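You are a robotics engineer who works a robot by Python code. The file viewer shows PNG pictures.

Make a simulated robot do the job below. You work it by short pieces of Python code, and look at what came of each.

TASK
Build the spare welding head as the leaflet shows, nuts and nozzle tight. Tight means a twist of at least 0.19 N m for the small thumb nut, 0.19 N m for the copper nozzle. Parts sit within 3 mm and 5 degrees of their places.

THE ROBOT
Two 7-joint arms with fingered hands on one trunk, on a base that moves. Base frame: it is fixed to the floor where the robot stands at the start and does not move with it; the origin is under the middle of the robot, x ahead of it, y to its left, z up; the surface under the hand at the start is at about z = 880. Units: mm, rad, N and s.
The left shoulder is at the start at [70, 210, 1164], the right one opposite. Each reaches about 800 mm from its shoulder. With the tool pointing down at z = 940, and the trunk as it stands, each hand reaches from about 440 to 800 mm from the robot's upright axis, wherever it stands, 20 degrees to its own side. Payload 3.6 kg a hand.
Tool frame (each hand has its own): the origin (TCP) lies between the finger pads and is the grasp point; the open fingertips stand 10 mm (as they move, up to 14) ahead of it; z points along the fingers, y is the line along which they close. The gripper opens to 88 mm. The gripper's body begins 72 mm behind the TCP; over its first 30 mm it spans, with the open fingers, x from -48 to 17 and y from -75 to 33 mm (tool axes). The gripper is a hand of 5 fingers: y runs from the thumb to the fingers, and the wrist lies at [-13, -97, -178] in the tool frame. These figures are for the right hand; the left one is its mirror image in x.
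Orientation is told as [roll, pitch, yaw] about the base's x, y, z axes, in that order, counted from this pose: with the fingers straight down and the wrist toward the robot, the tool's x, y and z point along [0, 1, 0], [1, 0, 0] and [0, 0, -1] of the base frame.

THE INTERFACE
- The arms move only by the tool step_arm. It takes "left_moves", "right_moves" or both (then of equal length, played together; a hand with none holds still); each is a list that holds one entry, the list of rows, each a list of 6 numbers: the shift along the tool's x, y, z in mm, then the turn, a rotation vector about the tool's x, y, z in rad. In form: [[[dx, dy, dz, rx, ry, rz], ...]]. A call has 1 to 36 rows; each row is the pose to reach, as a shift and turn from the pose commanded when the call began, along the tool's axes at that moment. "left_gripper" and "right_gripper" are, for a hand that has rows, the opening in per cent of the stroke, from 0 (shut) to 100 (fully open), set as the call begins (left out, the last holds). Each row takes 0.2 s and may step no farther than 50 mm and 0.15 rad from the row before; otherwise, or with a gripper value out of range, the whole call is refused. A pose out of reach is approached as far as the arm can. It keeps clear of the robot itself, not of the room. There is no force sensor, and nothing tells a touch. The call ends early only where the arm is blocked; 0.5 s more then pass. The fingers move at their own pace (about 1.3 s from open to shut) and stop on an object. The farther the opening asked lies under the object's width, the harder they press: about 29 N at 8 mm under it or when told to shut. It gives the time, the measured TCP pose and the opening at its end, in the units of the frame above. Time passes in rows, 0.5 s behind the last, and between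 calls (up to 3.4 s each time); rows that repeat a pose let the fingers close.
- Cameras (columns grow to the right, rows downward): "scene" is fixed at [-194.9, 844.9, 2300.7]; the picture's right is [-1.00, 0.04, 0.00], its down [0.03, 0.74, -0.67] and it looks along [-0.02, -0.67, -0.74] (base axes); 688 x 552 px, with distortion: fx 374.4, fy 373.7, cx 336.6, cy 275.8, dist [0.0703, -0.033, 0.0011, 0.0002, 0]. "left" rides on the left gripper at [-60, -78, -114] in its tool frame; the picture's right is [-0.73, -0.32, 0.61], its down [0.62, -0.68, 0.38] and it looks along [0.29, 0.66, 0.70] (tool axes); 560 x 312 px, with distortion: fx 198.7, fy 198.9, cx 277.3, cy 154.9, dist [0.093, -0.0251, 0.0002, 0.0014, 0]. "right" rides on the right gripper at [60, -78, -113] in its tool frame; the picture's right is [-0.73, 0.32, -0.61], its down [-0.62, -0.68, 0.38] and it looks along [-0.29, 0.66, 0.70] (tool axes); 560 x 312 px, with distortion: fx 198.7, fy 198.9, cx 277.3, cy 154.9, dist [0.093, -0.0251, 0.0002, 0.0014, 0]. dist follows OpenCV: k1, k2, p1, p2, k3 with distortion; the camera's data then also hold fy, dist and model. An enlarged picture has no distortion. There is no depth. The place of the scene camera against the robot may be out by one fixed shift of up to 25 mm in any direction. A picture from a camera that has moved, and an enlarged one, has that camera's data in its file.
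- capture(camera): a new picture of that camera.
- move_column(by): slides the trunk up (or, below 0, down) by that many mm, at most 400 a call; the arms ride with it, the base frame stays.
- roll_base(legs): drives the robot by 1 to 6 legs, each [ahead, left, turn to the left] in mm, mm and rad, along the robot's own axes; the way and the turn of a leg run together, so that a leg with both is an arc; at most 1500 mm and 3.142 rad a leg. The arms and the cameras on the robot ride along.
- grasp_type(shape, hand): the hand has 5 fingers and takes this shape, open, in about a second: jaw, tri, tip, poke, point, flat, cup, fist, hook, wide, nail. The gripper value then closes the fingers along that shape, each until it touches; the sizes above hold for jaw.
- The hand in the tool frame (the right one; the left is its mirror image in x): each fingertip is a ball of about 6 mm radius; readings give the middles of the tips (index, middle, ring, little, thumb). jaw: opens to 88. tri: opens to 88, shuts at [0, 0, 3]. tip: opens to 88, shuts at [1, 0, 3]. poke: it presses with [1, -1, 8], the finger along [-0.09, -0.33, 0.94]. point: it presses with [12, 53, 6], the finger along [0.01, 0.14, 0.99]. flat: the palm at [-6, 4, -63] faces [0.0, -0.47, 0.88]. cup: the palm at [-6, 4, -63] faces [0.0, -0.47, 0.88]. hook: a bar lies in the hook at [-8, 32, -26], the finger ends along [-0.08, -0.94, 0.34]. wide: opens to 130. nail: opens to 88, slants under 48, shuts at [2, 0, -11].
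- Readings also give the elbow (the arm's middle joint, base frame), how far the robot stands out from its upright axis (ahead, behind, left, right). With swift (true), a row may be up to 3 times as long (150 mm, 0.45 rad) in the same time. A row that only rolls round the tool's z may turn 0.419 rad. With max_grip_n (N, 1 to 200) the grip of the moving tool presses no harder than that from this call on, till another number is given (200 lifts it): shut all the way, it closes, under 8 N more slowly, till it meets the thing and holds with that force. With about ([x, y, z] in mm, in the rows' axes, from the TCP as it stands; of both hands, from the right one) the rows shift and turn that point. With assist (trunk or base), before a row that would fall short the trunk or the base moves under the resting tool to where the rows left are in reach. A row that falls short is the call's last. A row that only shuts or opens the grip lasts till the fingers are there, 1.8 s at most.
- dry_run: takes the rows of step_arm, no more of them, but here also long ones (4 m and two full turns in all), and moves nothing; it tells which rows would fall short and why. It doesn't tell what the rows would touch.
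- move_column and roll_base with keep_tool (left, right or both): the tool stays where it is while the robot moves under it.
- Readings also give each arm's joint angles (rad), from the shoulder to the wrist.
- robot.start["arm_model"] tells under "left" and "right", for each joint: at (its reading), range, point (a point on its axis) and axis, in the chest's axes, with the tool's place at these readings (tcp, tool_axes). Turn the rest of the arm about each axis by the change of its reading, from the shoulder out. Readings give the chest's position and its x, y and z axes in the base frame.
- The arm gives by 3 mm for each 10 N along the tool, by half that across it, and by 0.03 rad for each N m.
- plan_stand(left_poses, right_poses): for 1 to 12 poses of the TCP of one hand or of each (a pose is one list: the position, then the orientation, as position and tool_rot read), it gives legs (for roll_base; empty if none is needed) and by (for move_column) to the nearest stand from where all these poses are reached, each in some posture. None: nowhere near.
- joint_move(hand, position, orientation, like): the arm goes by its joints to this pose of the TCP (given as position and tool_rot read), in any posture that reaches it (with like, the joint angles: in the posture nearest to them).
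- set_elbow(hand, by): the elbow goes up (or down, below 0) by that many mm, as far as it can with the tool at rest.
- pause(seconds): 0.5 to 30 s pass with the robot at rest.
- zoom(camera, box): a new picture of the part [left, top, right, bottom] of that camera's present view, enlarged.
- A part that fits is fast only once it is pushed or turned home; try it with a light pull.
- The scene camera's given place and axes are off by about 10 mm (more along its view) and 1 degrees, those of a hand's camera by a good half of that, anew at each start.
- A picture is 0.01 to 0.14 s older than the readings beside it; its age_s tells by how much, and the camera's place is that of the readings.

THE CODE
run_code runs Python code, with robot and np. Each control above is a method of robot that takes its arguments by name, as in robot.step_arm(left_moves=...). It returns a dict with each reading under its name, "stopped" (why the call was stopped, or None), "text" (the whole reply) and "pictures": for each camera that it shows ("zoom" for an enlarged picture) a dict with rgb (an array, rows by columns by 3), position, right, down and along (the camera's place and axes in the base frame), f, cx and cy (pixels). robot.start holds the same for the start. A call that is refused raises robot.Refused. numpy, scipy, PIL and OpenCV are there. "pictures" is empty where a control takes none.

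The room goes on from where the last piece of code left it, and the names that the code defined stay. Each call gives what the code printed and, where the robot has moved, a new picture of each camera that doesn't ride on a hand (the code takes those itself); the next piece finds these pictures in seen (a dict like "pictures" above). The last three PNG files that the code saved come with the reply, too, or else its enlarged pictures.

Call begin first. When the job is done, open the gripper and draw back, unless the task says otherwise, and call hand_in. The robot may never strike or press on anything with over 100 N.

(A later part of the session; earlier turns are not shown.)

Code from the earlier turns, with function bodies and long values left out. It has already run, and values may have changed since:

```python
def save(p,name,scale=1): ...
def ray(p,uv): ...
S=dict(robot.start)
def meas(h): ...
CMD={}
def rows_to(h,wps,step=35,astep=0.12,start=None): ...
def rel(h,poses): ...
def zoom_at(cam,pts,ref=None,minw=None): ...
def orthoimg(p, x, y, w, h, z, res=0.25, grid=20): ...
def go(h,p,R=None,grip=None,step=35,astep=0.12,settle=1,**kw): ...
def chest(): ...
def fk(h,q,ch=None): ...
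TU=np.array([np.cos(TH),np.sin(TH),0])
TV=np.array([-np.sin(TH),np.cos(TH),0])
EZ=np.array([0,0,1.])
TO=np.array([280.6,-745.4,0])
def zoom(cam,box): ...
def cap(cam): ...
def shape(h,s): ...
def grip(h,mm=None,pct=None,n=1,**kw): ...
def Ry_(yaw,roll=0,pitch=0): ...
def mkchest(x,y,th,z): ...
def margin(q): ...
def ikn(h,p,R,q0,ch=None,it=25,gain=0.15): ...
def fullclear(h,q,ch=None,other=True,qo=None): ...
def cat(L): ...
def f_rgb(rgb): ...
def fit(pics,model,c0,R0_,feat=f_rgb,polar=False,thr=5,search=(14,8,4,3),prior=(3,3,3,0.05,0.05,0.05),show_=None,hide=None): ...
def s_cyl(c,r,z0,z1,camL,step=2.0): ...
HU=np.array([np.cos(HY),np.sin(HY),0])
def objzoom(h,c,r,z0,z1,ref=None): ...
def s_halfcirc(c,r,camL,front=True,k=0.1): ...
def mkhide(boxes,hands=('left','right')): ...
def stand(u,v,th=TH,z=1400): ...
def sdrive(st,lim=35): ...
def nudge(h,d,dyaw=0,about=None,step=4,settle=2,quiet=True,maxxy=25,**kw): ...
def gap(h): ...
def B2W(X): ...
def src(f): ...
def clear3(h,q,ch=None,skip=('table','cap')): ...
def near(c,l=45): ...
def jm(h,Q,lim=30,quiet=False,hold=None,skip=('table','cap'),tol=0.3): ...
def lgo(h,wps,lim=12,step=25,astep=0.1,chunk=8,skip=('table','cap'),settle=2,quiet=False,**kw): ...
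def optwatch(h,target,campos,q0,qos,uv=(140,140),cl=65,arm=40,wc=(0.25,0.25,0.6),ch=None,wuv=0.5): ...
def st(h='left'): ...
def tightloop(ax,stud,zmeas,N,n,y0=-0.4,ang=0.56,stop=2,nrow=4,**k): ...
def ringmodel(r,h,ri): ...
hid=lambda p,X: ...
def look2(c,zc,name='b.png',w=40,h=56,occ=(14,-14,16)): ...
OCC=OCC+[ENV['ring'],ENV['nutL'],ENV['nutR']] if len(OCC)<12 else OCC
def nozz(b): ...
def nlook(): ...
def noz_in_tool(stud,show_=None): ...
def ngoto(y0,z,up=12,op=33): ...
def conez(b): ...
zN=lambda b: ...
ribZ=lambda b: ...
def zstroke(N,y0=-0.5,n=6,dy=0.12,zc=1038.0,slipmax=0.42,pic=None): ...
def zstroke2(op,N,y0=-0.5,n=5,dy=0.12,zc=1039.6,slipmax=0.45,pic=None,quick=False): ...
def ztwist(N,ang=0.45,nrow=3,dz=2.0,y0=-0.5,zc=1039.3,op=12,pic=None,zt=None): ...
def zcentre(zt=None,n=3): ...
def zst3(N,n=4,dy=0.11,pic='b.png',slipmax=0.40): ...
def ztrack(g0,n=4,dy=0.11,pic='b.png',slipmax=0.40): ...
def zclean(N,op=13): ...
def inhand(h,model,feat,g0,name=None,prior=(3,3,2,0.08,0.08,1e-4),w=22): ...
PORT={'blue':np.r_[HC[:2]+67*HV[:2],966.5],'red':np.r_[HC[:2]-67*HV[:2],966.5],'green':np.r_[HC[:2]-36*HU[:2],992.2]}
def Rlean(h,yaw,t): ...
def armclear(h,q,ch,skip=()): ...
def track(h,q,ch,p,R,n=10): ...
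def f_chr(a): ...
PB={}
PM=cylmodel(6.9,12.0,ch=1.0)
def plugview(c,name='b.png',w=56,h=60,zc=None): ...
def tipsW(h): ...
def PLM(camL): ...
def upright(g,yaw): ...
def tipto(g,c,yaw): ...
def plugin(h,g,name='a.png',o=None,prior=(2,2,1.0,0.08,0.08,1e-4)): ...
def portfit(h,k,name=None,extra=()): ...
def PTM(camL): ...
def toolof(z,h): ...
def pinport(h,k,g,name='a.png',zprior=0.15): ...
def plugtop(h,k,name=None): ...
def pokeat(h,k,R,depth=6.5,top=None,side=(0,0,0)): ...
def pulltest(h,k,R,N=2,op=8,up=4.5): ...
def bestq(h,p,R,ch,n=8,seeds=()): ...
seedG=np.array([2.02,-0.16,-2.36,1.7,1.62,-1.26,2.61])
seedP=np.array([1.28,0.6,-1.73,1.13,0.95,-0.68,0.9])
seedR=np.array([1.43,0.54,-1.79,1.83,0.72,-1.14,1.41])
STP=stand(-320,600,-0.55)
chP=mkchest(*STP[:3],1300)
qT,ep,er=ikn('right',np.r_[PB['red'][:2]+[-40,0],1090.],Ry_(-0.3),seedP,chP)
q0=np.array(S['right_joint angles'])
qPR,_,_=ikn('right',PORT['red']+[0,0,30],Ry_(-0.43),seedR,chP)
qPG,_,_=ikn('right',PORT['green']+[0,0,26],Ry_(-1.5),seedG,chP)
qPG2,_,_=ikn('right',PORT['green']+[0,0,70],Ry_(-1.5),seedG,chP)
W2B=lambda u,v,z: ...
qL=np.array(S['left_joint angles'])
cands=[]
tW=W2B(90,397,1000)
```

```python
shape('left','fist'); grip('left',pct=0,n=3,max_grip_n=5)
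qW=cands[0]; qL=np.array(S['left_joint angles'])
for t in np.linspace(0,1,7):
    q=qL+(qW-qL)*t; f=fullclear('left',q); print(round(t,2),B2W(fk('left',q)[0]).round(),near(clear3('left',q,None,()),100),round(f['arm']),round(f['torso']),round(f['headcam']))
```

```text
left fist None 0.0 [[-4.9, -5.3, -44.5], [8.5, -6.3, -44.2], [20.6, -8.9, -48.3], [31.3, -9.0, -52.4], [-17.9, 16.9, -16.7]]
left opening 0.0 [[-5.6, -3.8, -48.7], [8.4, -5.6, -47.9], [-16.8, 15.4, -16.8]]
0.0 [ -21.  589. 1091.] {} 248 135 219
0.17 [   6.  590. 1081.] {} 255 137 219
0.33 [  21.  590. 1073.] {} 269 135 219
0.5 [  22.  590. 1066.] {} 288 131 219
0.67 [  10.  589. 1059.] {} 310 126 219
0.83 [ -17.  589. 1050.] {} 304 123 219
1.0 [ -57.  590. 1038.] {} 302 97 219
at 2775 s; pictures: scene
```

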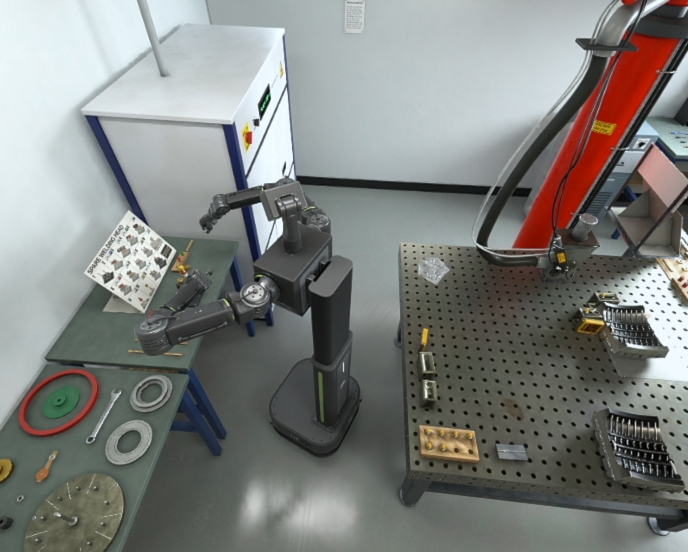

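```python
jm('left',[qL+(qW-qL)*t for t in (0.25,0.5,0.75,1.0)],lim=50)
shape('right','tri'); grip('right',28,n=4,max_grip_n=200)
sdrive(STP,lim=40); print(S['chest position'])
for h in ('left','right'): print(h,B2W(meas(h)[0]).round(),near(clear3(h,np.array(S[h+'_joint angles']),None,()),100))
save(cap('left'),'a.png',2); save(cap('right'),'b.png',2)
```

```text
path {}
t 2776.3 W [  15.  591. 1077.] err [0.2 1.3 0.9] dq 0.08 gap -20.1
t 2777.5 W [  24.  591. 1066.] err [ 1.6  0.6 -0.6] dq 0.10 gap -20.1
t 2778.9 W [  -1.  590. 1055.] err [0.6 1.3 0.1] dq 0.08 gap -20.1
t 2780.1 W [ -56.  590. 1038.] err [ 0.7 -0.  -0.4] dq 0.12 gap -20.1
right tri None 80.3 [[6.9, 44.6, 3.7], [-7.7, 46.3, 2.6], [-20.9, -5.5, -47.0], [-30.3, -6.9, -52.8], [2.4, -45.7, 2.6]]
right opening 28.2 [[7.0, 20.4, 2.9], [-7.3, 19.3, 3.4], [0.2, -21.5, 1.7]]
drive clearance {}
base [  33.2   -111.9     -0.561] None
u,v [-319.  601.    0.] [  33.1   -111.9     -0.561]
[33.6, -112.1, 1316.8]
left [ 112.  590. 1038.] {}
right [ 199.  198. 1105.] {}
at 2786 s; pictures: scene, a.png, b.png
```

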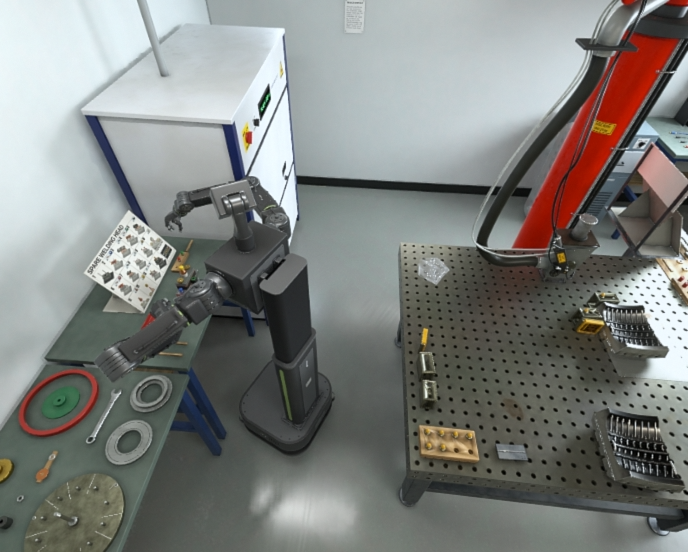

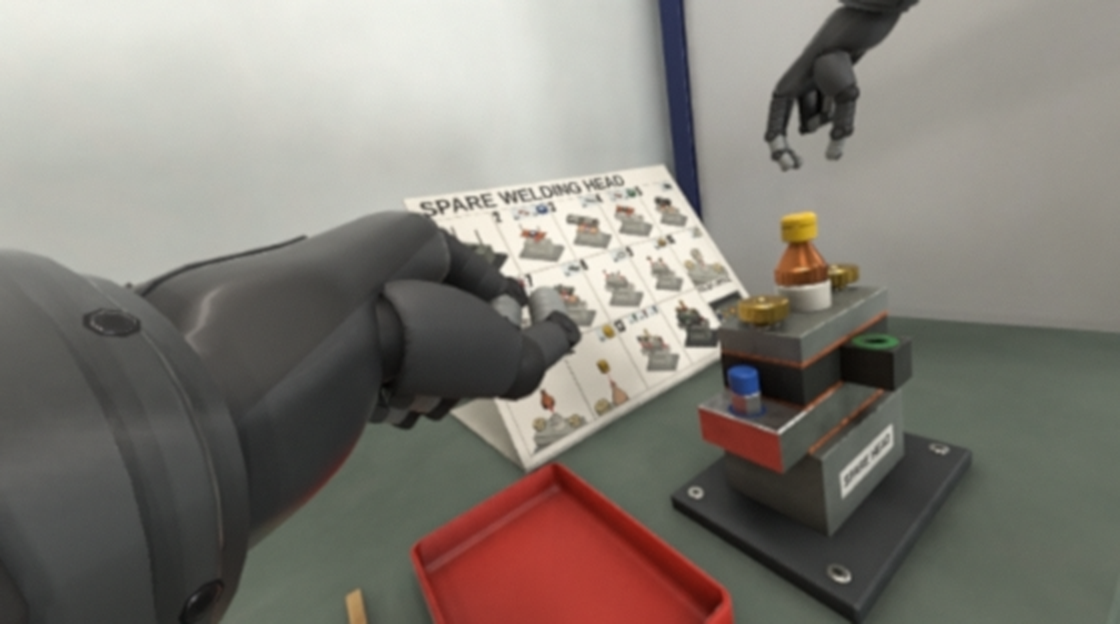

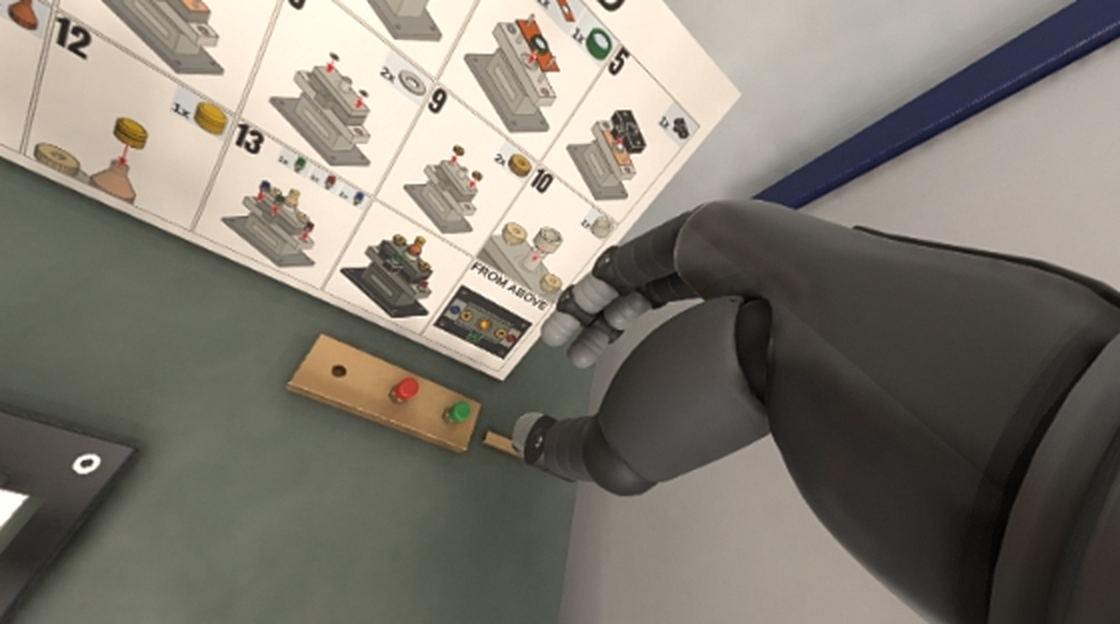

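```python
GW=[(W2B(120,250,1095),Ry_(-0.6)),(W2B(45,320,1085),Ry_(-1.05)),(W2B(55,395,1075),Ry_(-1.5)),(PORT['green']-4*HU+[0,0,62],Ry_(-1.5))]
q=np.array(S['right_joint angles'])
for p,R in GW+[(PORT['green']+[0,0,27],Ry_(-1.5))]:
    q,ep,er=track('right',q,chest(),p,R); f=fullclear('right',q); print(B2W(p).round(),q.round(2),round(ep,1),round(er,3),'m %.2f'%margin(q),near(clear3('right',q),40),round(f['arm']),round(f['torso']),round(f['headcam']))
ps=rows_to('right',GW+[(PORT['green']+[0,0,27],Ry_(-1.5))],30,0.12); print(len(ps)); print(robot.dry_run(right_moves=[rel('right',ps)])['text'][:600])
```

```text
[ 116.  252. 1095.] [ 1.72  0.71 -1.89  1.92  0.93 -1.17  1.45] 0.0 0.0 m 0.25 {} 250 204 217
[  39.  321. 1085.] [ 2.14  0.29 -2.35  2.18  1.17 -1.22  2.41] 0.0 0.0 m 0.19 {} 195 136 187
[  48.  396. 1075.] [ 2.19 -0.15 -2.35  1.92  1.71 -1.22  2.72] 0.0 0.0 m 0.20 {'capon': (39.7, 'fing')} 124 119 124
[  72.  399. 1054.] [ 2.09 -0.17 -2.37  1.8   1.68 -1.23  2.69] 0.0 0.0 m 0.18 {'studR': (33.8, 'fing'), 'blk2': (36.3, 'fing'), 'stub': (22.3, 'fing'), 'nutL': (36.2, 'thumb'), 'nutR': (25.6, 'fing'), 'ring': (24.5, 'fing'), 'noz': (16.3, 'fing'), 'noztip': (17.9, 'fing'), 'capon': (16.5, 'fing')} 103 127 140
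[  76.  399. 1019.] [ 1.97 -0.18 -2.38  1.74  1.59 -1.26  2.72] 0.0 0.0 m 0.16 {'studL': (31.6, 'thumb'), 'studR': (15.9, 'fing'), 'blk2': (1.2, 'fing'), 'lug': (20.2, 'fing'), 'stub': (13.3, 'fing'), 'nutL': (20.4, 'thumb'), 'nutR': (3.7, 'fing'), 'ring': (6.3, 'fing'), 'noz': (9.1, 'fing'), 'noztip': (16.1, 'fing'), 'capon': (16.0, 'fing')} 78 136 163
16
every row is in reach
right fingertips at the last pose, as now bent (base frame): [[417.0, -380.0, 1017.0], [403.0, -381.0, 1017.0], [387.0, -356.0, 1067.0], [377.0, -356.0, 1072.0], [407.0, -340.0, 1018.0]]
at 2786 s; pictures: scene
```

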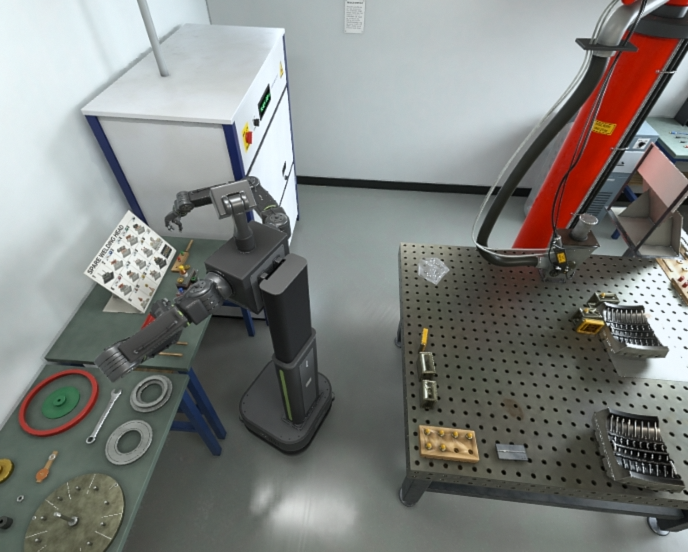

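```python
def relplug(h,k,name=None):
    z=objzoom(h,PB[k],15,892,926); p,R=toolof(z,h)
    c,_,info=fit([z],PM,PB[k],np.eye(3),f_chr,False,6,search=(40,20,8,4,3),prior=(6,6,0.01,1e-4,1e-4,1e-4),hide=mkhide([],(h,)),show_=name)
    print(k,c.round(1),'tcp',p.round(1),'err',(p-CMD[h][0]).round(1),info); return c,p-CMD[h][0]
RG=Ry_(-0.4); GP=np.array([-0.3,0.3,3.3])
tgt=np.r_[PB['green'][:2],913.8]-RG@GP
lgo('right',[(tgt+[-15,0,120],RG),(tgt+[0,0,50],RG)],lim=18,step=20,settle=3)
D=[relplug('right','green')]
for dz in (38,28,20,14):
    lgo('right',[(tgt+[0,0,dz],RG)],lim=15,step=8,skip=('table','parts'),settle=3,quiet=True); D.append(relplug('right','green','a.png'))
```

```text
right t 2789.3 W [241.9 159.4 968. ] err [ 1.7 -1.7  0.9] gap 41.4 q [ 1.3   0.4  -1.67  0.9   1.14 -0.67  0.58] {'parts': 35.1}
green [ 541.1 -619.4  908. ] tcp [ 542.5 -621.   967.2] err [ 2.8 -3.2  0.1] [(35, 28)]
green [ 541.6 -618.4  908. ] tcp [ 542.4 -619.6  954.1] err [ 2.8 -1.8 -1. ] [(35, 28)]
green [ 541.  -619.9  908. ] tcp [ 540.3 -620.4  944.8] err [ 0.6 -2.7 -0.3] [(35, 26)]
green [ 543.5 -619.   908. ] tcp [ 542.3 -618.5  936.7] err [ 2.6 -0.8 -0.4] [(34, 26)]
green [ 541.3 -617.5  908. ] tcp [ 540.6 -619.8  927.8] err [ 0.9 -2.  -3.3] [(36, 19)]
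at 2793 s; pictures: scene, a.png
```

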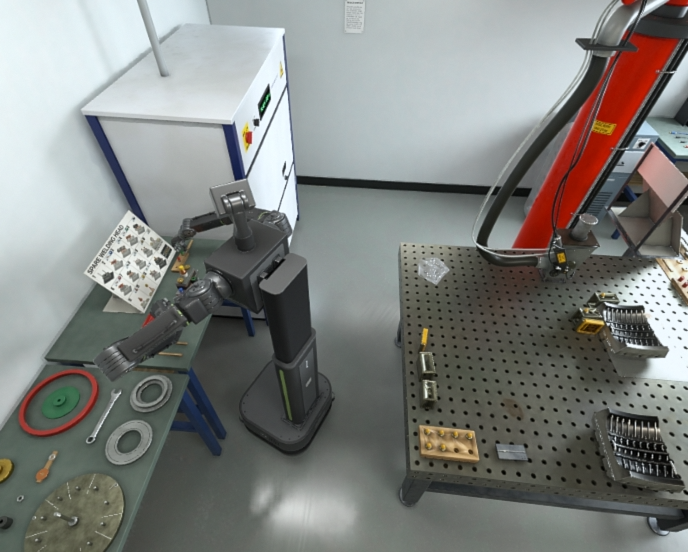

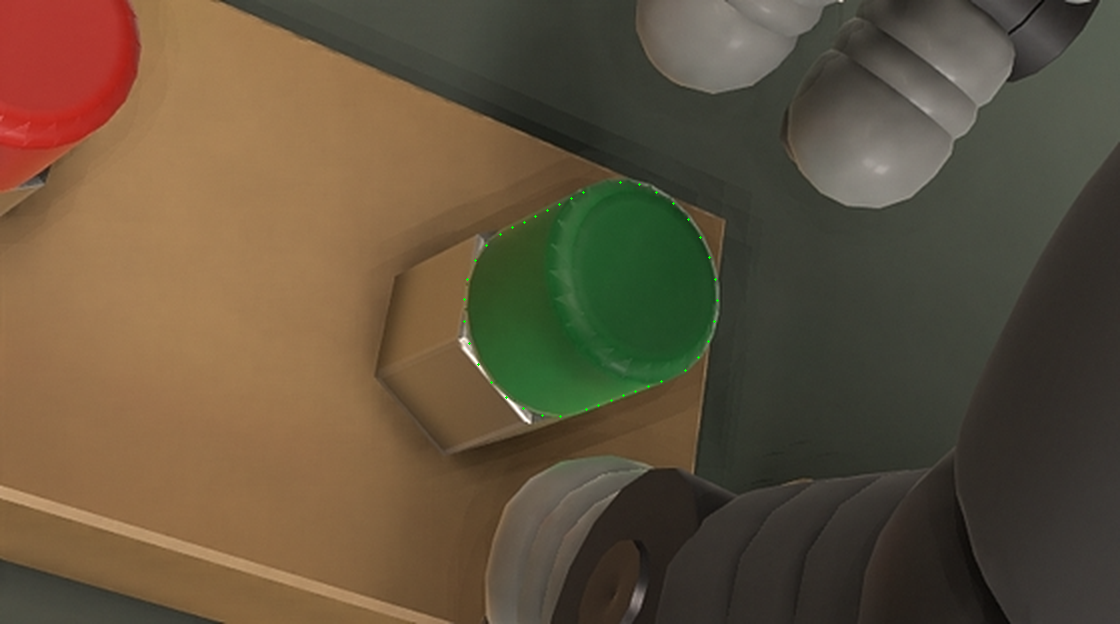

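```python
cG=np.mean([d[0] for d in D],0); eG=np.mean([d[1] for d in D],0); GP=np.array([-0.4,-0.3,3.3])
tgt=np.r_[cG[:2],914.0]-RG@GP
go('right',tgt-eG+[0,0,9],RG,step=3,settle=1,quiet=True); go('right',tgt-eG,RG,step=3,settle=2,quiet=True)
relplug('right','green','a.png')
grip('right',3.5,n=5,max_grip_n=5); st('right')
z=objzoom('right',PB['green'],20,890,930); save(z,'b.png',2)
```

```text
green [ 541.5 -619.7  908. ] tcp [ 540.5 -619.2  918.4] err [ 0.3 -2.7  0.2] [(31, 23)]
right opening 6.3 [[6.3, 7.5, 4.1], [-6.6, 8.6, 3.3], [-0.2, -11.7, 3.2]]
t 2798.3 tcp [ 539.3 -617.   918.5] cmd [ 540.2 -616.5  918.3] yaw -0.401 cmd -0.400 gap 19.8 q [ 1.21  0.33 -1.66  0.75  1.14 -0.58  0.52]
at 2798 s; pictures: scene, a.png, b.png
```

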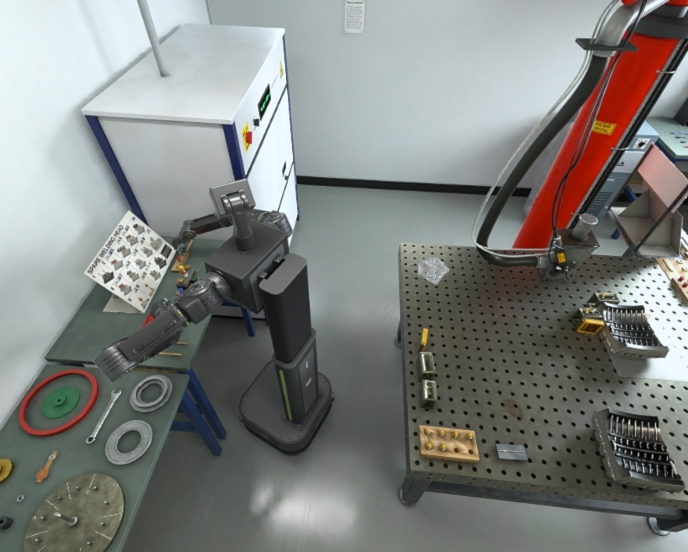

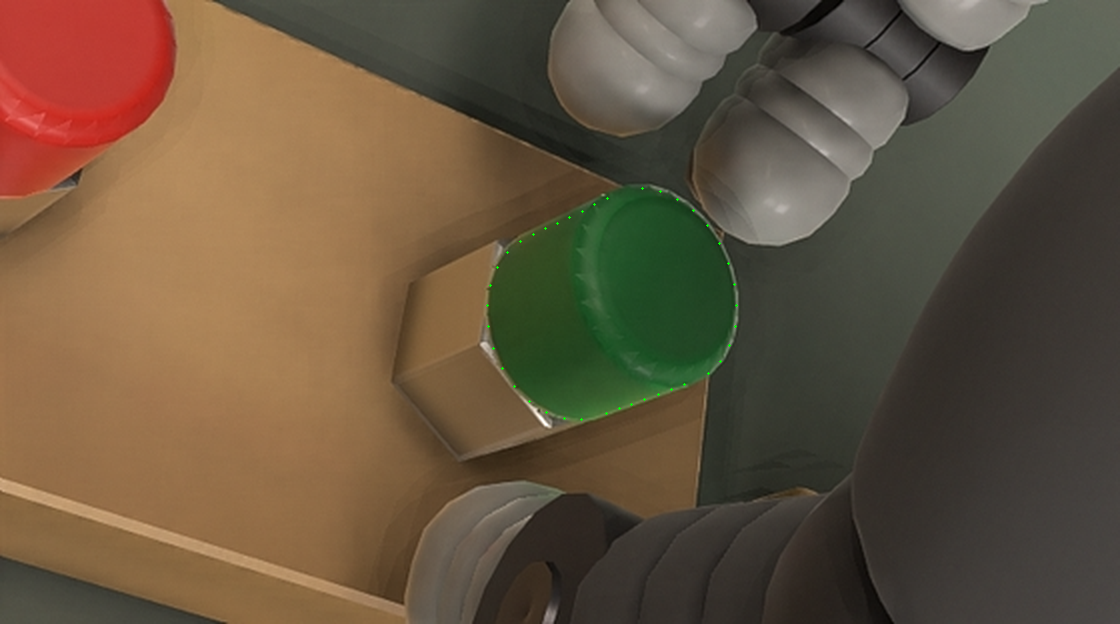

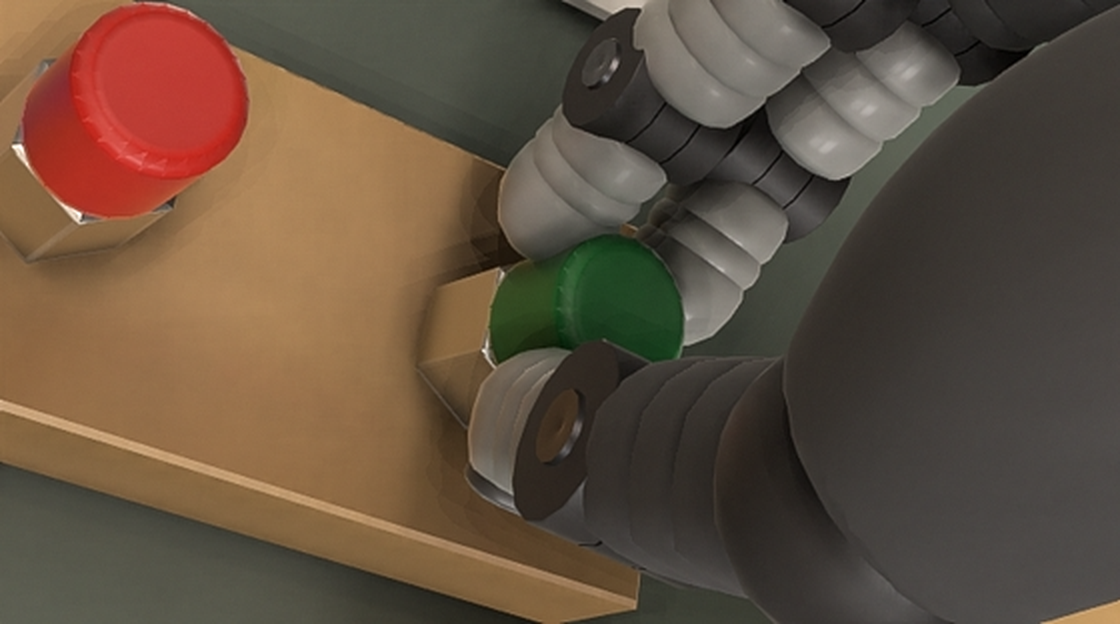

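```python
def plugin(h,g,name='a.png',o=None,prior=(2,2,0.4,0.08,0.08,1e-4)):
    ref=cap(h); p,R=meas(h); c=p+R@g[0]; Rc=R@g[1]; pts=[c+Rc@np.array([a,b,z]) for a in(-14,14) for b in(-14,14) for z in(-8,40)]
    ps=[zoom_at(h,pts,ref)]+([zoom_at(o,pts)] if o else []); p,R=toolof(ps[0],h); c=p+R@g[0]; Rc=R@g[1]
    c2,R2,info=fit(ps,PLM,c,Rc,f_rgb,False,4,search=(20,12,6,4,3),prior=prior,show_=name,hide=mkhide(OCC,(h,)))
    g2=(R.T@(c2-p),R.T@R2); print('tip in tool',g2[0].round(1),'axis',g2[1][:,2].round(3),'world',c2.round(1),R2[:,2].round(3),info,'gap',gap(h)); return g2
nudge('right',[0,0,7],step=2.5,settle=0); nudge('right',[0,0,14],step=4,settle=1); st('right')
g0=(np.array([0,0,34.2]),np.diag([1.,-1,-1]))
gP=plugin('right',g0)
```

```text
t 2800.6 tcp [ 538.5 -619.1  940. ] cmd [ 540.2 -616.5  939.3] yaw -0.401 cmd -0.400 gap 19.8 q [ 1.24  0.37 -1.65  0.83  1.12 -0.63  0.56]
tip in tool [ 0.1  0.5 34.2] axis [-0.011 -0.068 -0.998] world [ 541.  -619.5  906.5] [-0.066  0.017  0.998] [(26, 24)] gap 19.8
at 2801 s; pictures: scene, a.png
```

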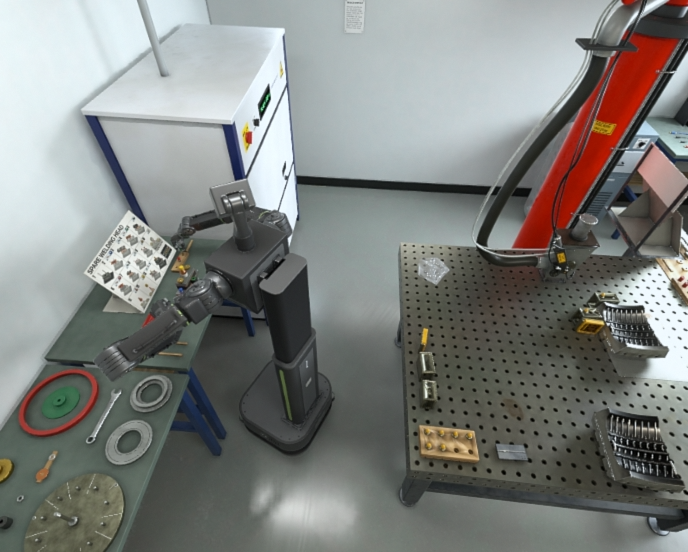

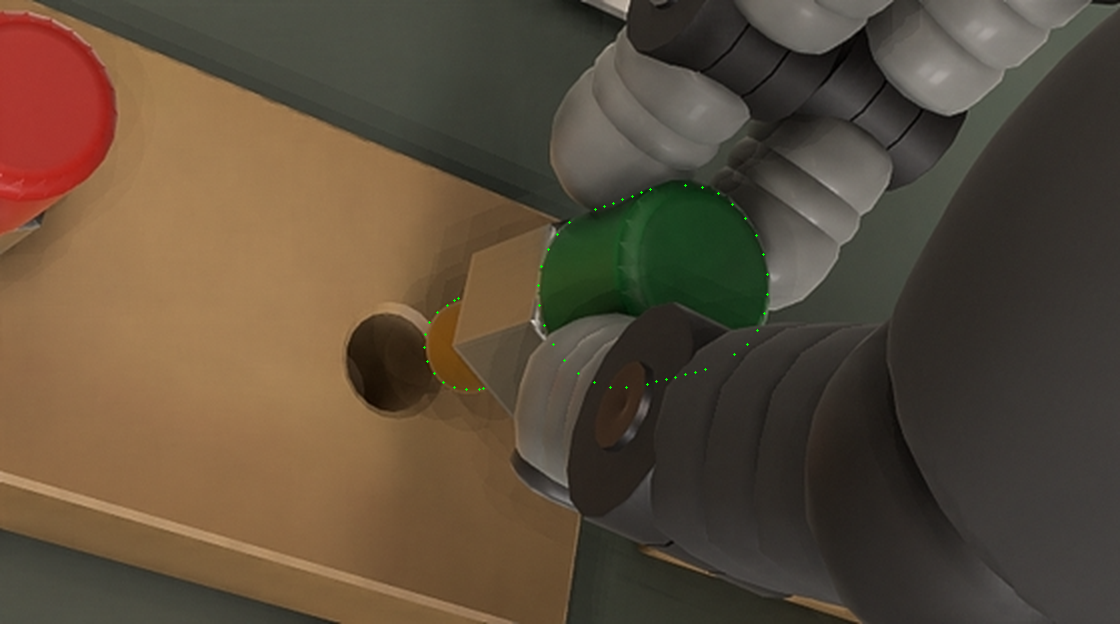

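```python
wp=[tipto(gP,np.r_[PB['green'][:2],960],-0.4),tipto(gP,W2B(200,190,1030),-0.45),tipto(gP,W2B(110,255,1055),-0.6),tipto(gP,W2B(45,320,1045),-1.05),tipto(gP,W2B(50,395,1035),-1.5),tipto(gP,PORT['green']-5*HU+[0,0,28],-1.5)]
q=np.array(S['right_joint angles'])
for p,R in wp+[tipto(gP,PORT['green']+[0,0,-6],-1.5)]:
    q,ep,er=track('right',q,chest(),p,R); print(B2W(p).round(),q.round(2),round(ep,1),'m %.2f'%margin(q),near(clear3('right',q),25))
lgo('right',wp,lim=14,step=22,skip=('table','parts'))
gP2=plugin('right',gP,'a.png','left',prior=(2,2,1,0.08,0.08,1e-4))
```

```text
[242. 160. 994.] [ 1.34  0.37 -1.62  0.86  1.22 -0.79  0.48] 0.1 m 0.62 {}
[ 199.  193. 1064.] [ 1.5   0.57 -1.69  1.36  1.11 -0.99  0.85] 0.0 m 0.43 {}
[ 107.  256. 1089.] [ 1.73  0.69 -1.92  1.91  1.01 -1.16  1.43] 0.1 m 0.25 {}
[  41.  319. 1079.] [ 2.08  0.34 -2.32  2.14  1.2  -1.21  2.32] 0.0 m 0.21 {}
[  44.  394. 1069.] [ 2.15 -0.08 -2.34  1.93  1.69 -1.2   2.71] 0.0 m 0.22 {}
[  72.  397. 1054.] [ 2.07 -0.12 -2.35  1.8   1.68 -1.21  2.65] 0.0 m 0.21 {'stub': (22.4, 'fing'), 'nutR': (24.1, 'fing'), 'ring': (23.8, 'fing'), 'noz': (16.2, 'fing'), 'noztip': (19.1, 'fing'), 'capon': (17.8, 'fing')}
[  77.  397. 1020.] [ 1.95 -0.12 -2.36  1.74  1.59 -1.23  2.68] 0.0 m 0.19 {'studR': (13.5, 'fing'), 'blk2': (0.7, 'fing'), 'lug': (20.3, 'fing'), 'stub': (14.0, 'fing'), 'nutL': (20.6, 'thumb'), 'nutR': (2.3, 'fing'), 'ring': (6.9, 'fing'), 'noz': (9.9, 'fing'), 'noztip': (16.9, 'fing'), 'capon': (17.9, 'palm')}
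right t 2809.1 W [  70.8  397.5 1056.3] err [-0.9  0.2  1.9] gap 16.5 q [ 1.99 -0.02 -2.22  1.81  1.58 -1.37  2.65] {'studR': 32.3, 'blk2': 34.8, 'stub': 22.4, 'nutL': 37.9, 'nutR': 24.1, 'ring': 23.8, 'noz': 16.2, 'noztip': 19.1, 'capon': 17.8}
tip in tool [ 1.2  1.  33.8] axis [ 0.009 -0.1   -0.995] world [ 404.9 -361.3 1022.6] [0.021 0.036 0.999] [(0, 1), (13, 9)] gap 16.5
at 2809 s; pictures: scene, a.png
```

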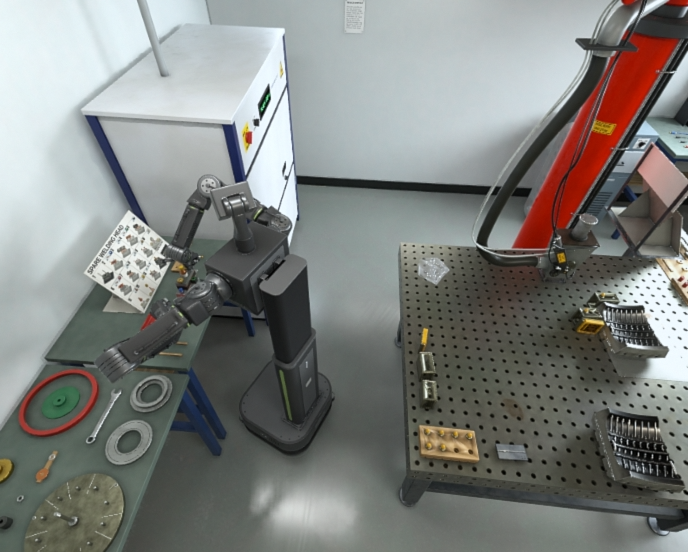

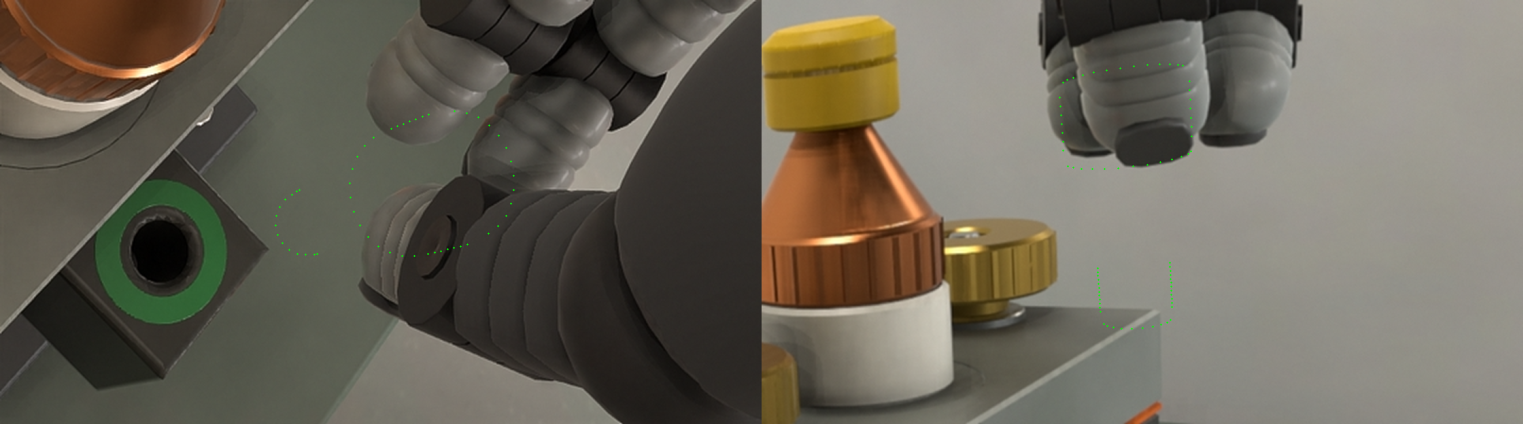

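```python
z=zoom('scene',[120,220,300,365]); save(z,'a.png',1.5)
save(cap('left'),'b.png',2); save(cap('right'),'c.png',2)
```

```text
at 2809 s; pictures: a.png, b.png, c.png
```

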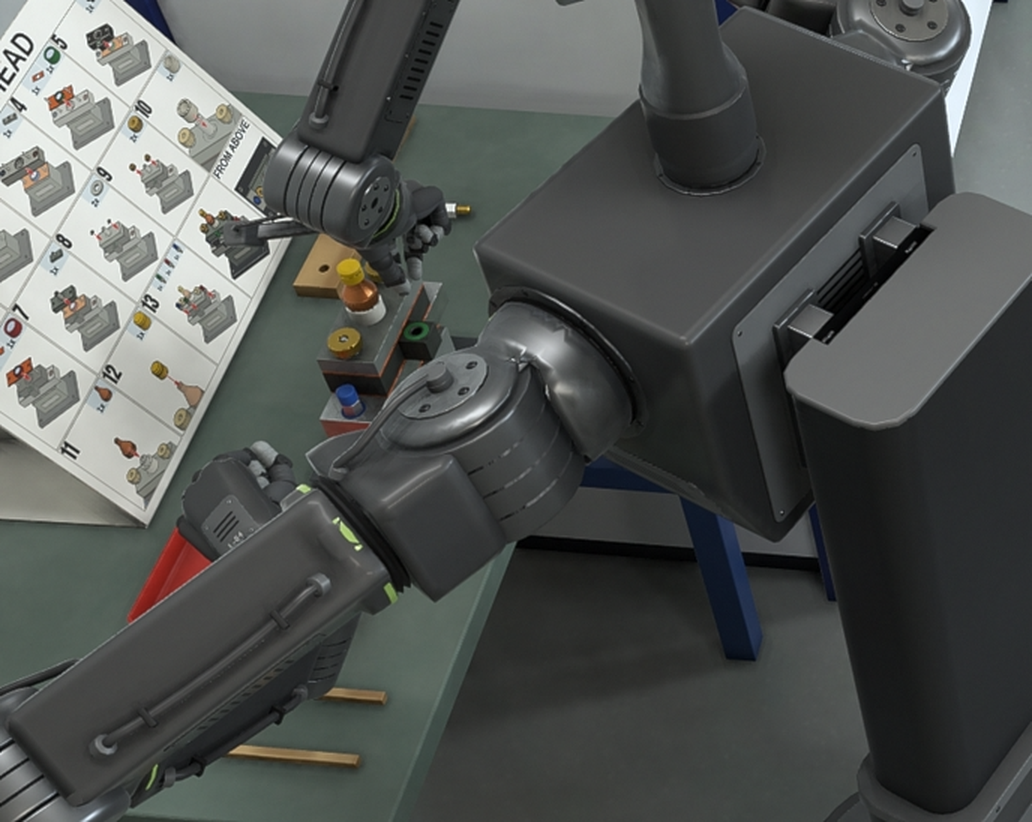

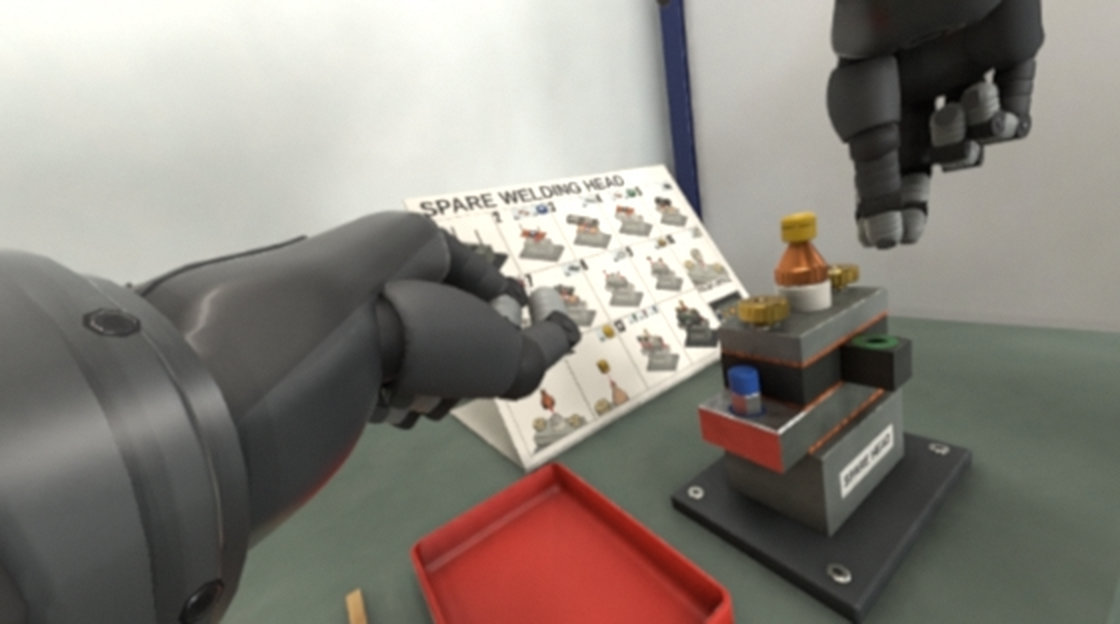

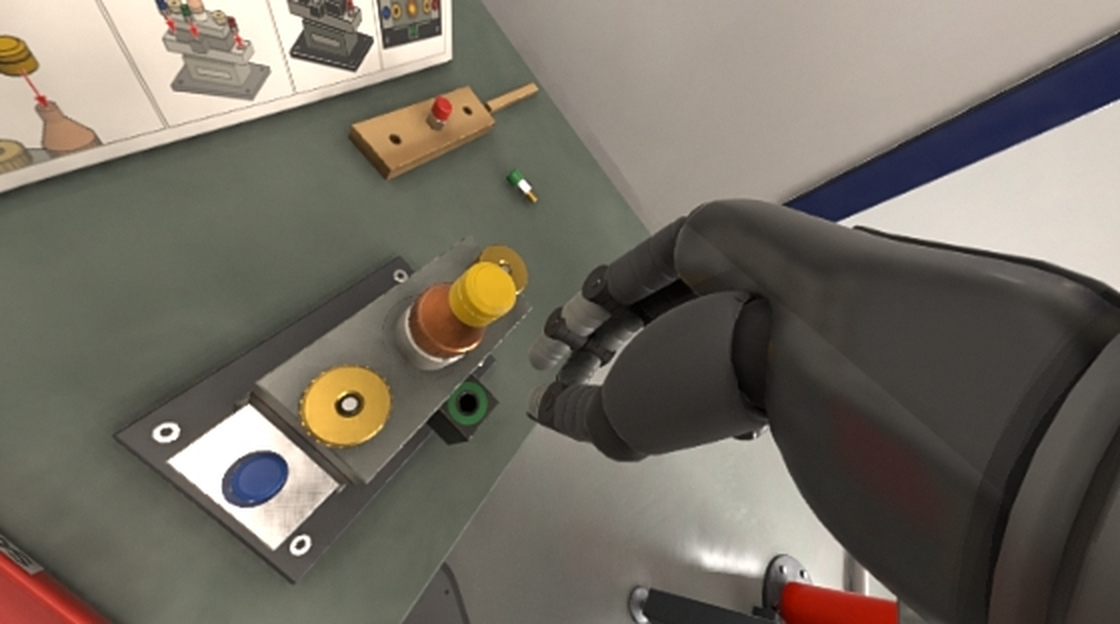

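```python
rr=cap('right'); d=np.array(ray(rr,np.array([261.,93.]))).reshape(-1)[-3:]; X=rr['position']+d*(887-rr['position'][2])/d[2]; print(X,B2W(X))
grip('right',28,n=2,max_grip_n=200)
lgo('right',[(W2B(50,395,1075),Ry_(-1.5)),(W2B(45,320,1085),Ry_(-1.05)),(W2B(110,240,1080),Ry_(-0.6)),(np.r_[X[:2],990],Ry_(-0.6))],lim=14,step=25,skip=('table',))
z=objzoom('right',X,30,880,896); save(z,'a.png',2); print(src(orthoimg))
```

```text
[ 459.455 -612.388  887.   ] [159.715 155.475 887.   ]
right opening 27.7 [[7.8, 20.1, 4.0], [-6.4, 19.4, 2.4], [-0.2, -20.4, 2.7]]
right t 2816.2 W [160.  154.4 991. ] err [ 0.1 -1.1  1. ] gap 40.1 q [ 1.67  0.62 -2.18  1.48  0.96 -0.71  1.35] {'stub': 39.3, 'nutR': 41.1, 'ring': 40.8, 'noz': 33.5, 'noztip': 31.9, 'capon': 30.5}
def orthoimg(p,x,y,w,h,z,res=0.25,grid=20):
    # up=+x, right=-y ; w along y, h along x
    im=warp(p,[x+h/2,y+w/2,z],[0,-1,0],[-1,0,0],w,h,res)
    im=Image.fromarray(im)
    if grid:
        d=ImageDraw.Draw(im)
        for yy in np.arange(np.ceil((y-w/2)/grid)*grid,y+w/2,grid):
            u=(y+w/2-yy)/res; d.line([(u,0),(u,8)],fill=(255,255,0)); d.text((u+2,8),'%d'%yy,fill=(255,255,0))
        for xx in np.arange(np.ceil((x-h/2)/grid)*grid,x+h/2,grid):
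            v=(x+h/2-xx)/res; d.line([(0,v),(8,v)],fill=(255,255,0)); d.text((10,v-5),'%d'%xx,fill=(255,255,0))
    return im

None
at 2816 s; pictures: scene, a.png
```

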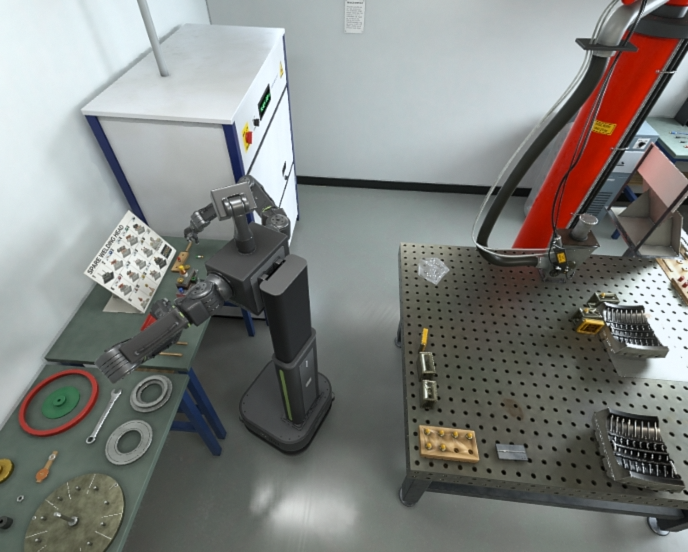

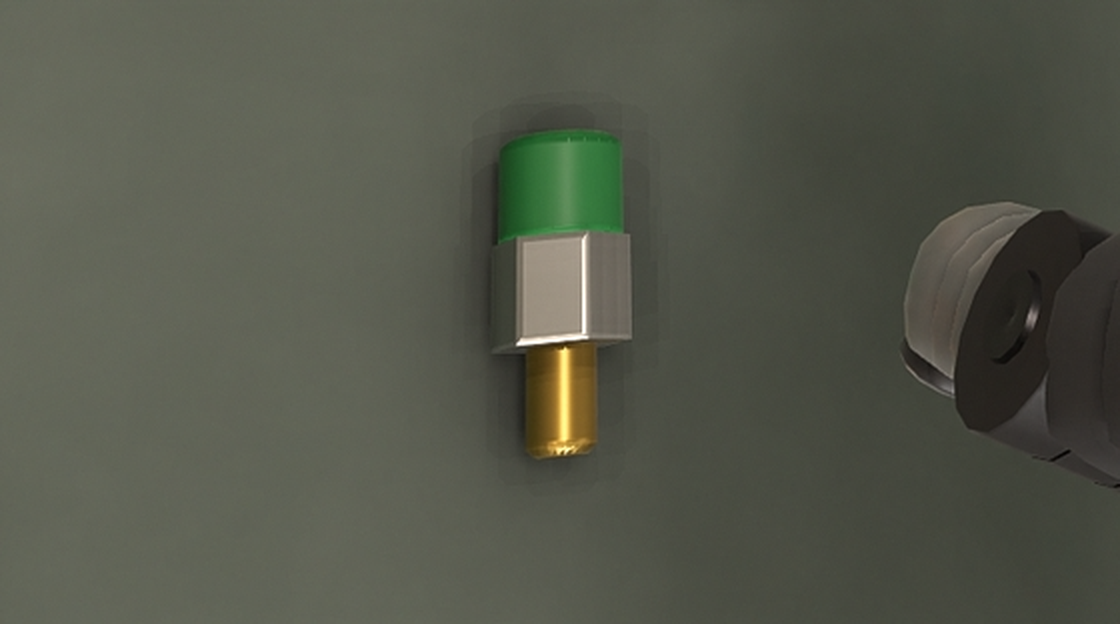

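```python
im=orthoimg(z,X[0],X[1],60,60,886.8,0.08,10); im.save('a.png')
def PLS(camL):
    L=[s_cyl((0,0),4.0,1.2,10.0,camL,0.8),s_cyl((0,0),7.0,25.5,34.3,camL,0.8)]
    up=camL[2]>18
    L.append(s_halfcirc([0,0,35.7],6.0,camL,not camL[2]>36,k=0.3)); L.append(s_halfcirc([0,0,0.2],3.3,camL,camL[2]>0,k=0.3))
    return cat(L)
def Rlie(a):  # plug z (pin -> top) along heading a, plug x up
    zz=np.array([np.cos(a),np.sin(a),0]); xx=np.array([0,0,1.]); return np.c_[xx,np.cross(zz,xx),zz]
def lyfit(h,c,a,name='b.png',z0=886.8):
    Rl=Rlie(a); mid=c+Rl[:,2]*18; z=objzoom(h,mid,26,z0-7,z0+9)
    c2,R2,info=fit([z],PLS,np.r_[c[:2],z0],Rl,f_rgb,False,4,search=(40,24,12,6,4,3),prior=(0.01,6,6,0.3,1e-4,1e-4),show_=name,hide=mkhide([],(h,)))
    a2=np.arctan2(R2[1,2],R2[0,2]); print('pin tip',c2.round(1),'heading %.3f'%a2,info); return c2,a2
```

```text
at 2816 s; pictures: a.png
```

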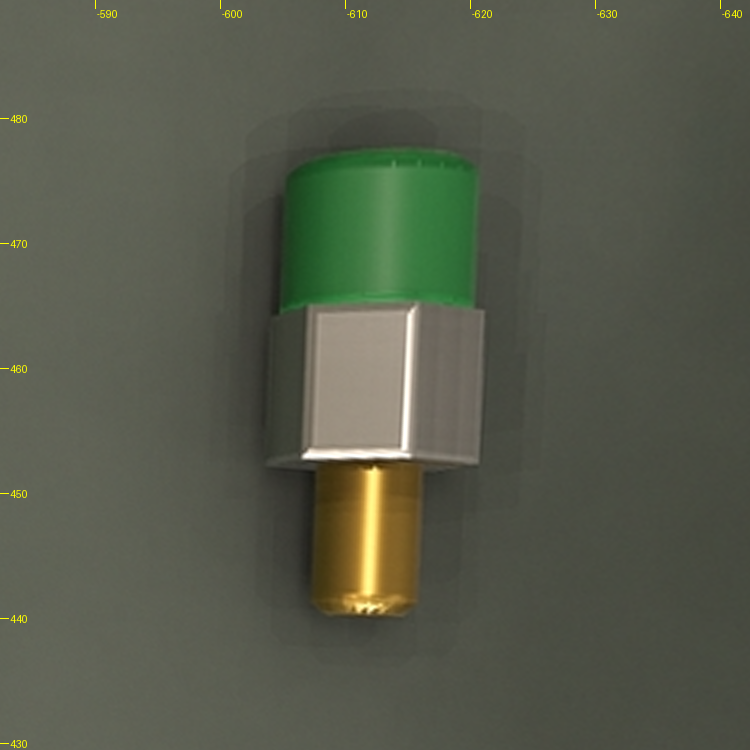

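```python
LYc,LYa=lyfit('right',np.array([440.6,-611.5,886.8]),-0.04)
RG=Ry_(-0.4); tgt=np.r_[PB['red'][:2],913.0]-RG@GP
lgo('right',[(np.r_[tgt[:2],990],RG),(tgt+[0,0,50],RG)],lim=18,step=20,settle=3,skip=('table',))
D=[relplug('right','red')]
for dz in (38,28,20,14):
    lgo('right',[(tgt+[0,0,dz],RG)],lim=15,step=8,skip=('table','parts'),settle=3,quiet=True); D.append(relplug('right','red','a.png'))
cG=np.mean([d[0] for d in D],0); eG=np.mean([d[1] for d in D],0); print(cG,eG)
```

```text
pin tip [ 440.4 -611.4  886.8] heading -0.038 [(60, 59)]
right t 2818.2 W [240.4 205.  966.8] err [-0.1 -0.6  0.5] gap 40.1 q [ 1.52  0.34 -2.1   1.07  1.22 -0.57  0.94] {'parts': 34.3}
red [ 547.5 -574.2  908. ] tcp [ 547.6 -574.   967.2] err [ 1.5 -0.6  0.9] [(40, 32)]
red [ 548.2 -573.8  908. ] tcp [ 548.  -575.8  955.3] err [ 1.8 -2.3  1. ] [(40, 34)]
red [ 549.3 -574.   908. ] tcp [ 549.9 -574.6  946.2] err [ 3.8 -1.2  1.9] [(40, 30)]
red [ 546.7 -574.3  908. ] tcp [ 547.6 -575.7  937. ] err [ 1.5 -2.2  0.7] [(34, 27)]
red [ 547.8 -574.7  908. ] tcp [ 548.2 -576.7  931.3] err [ 2.1 -3.2  1. ] [(40, 30)]
[ 547.895 -574.23   908.   ] [ 2.125 -1.917  1.096]
at 2822 s; pictures: scene, b.png, a.png
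```

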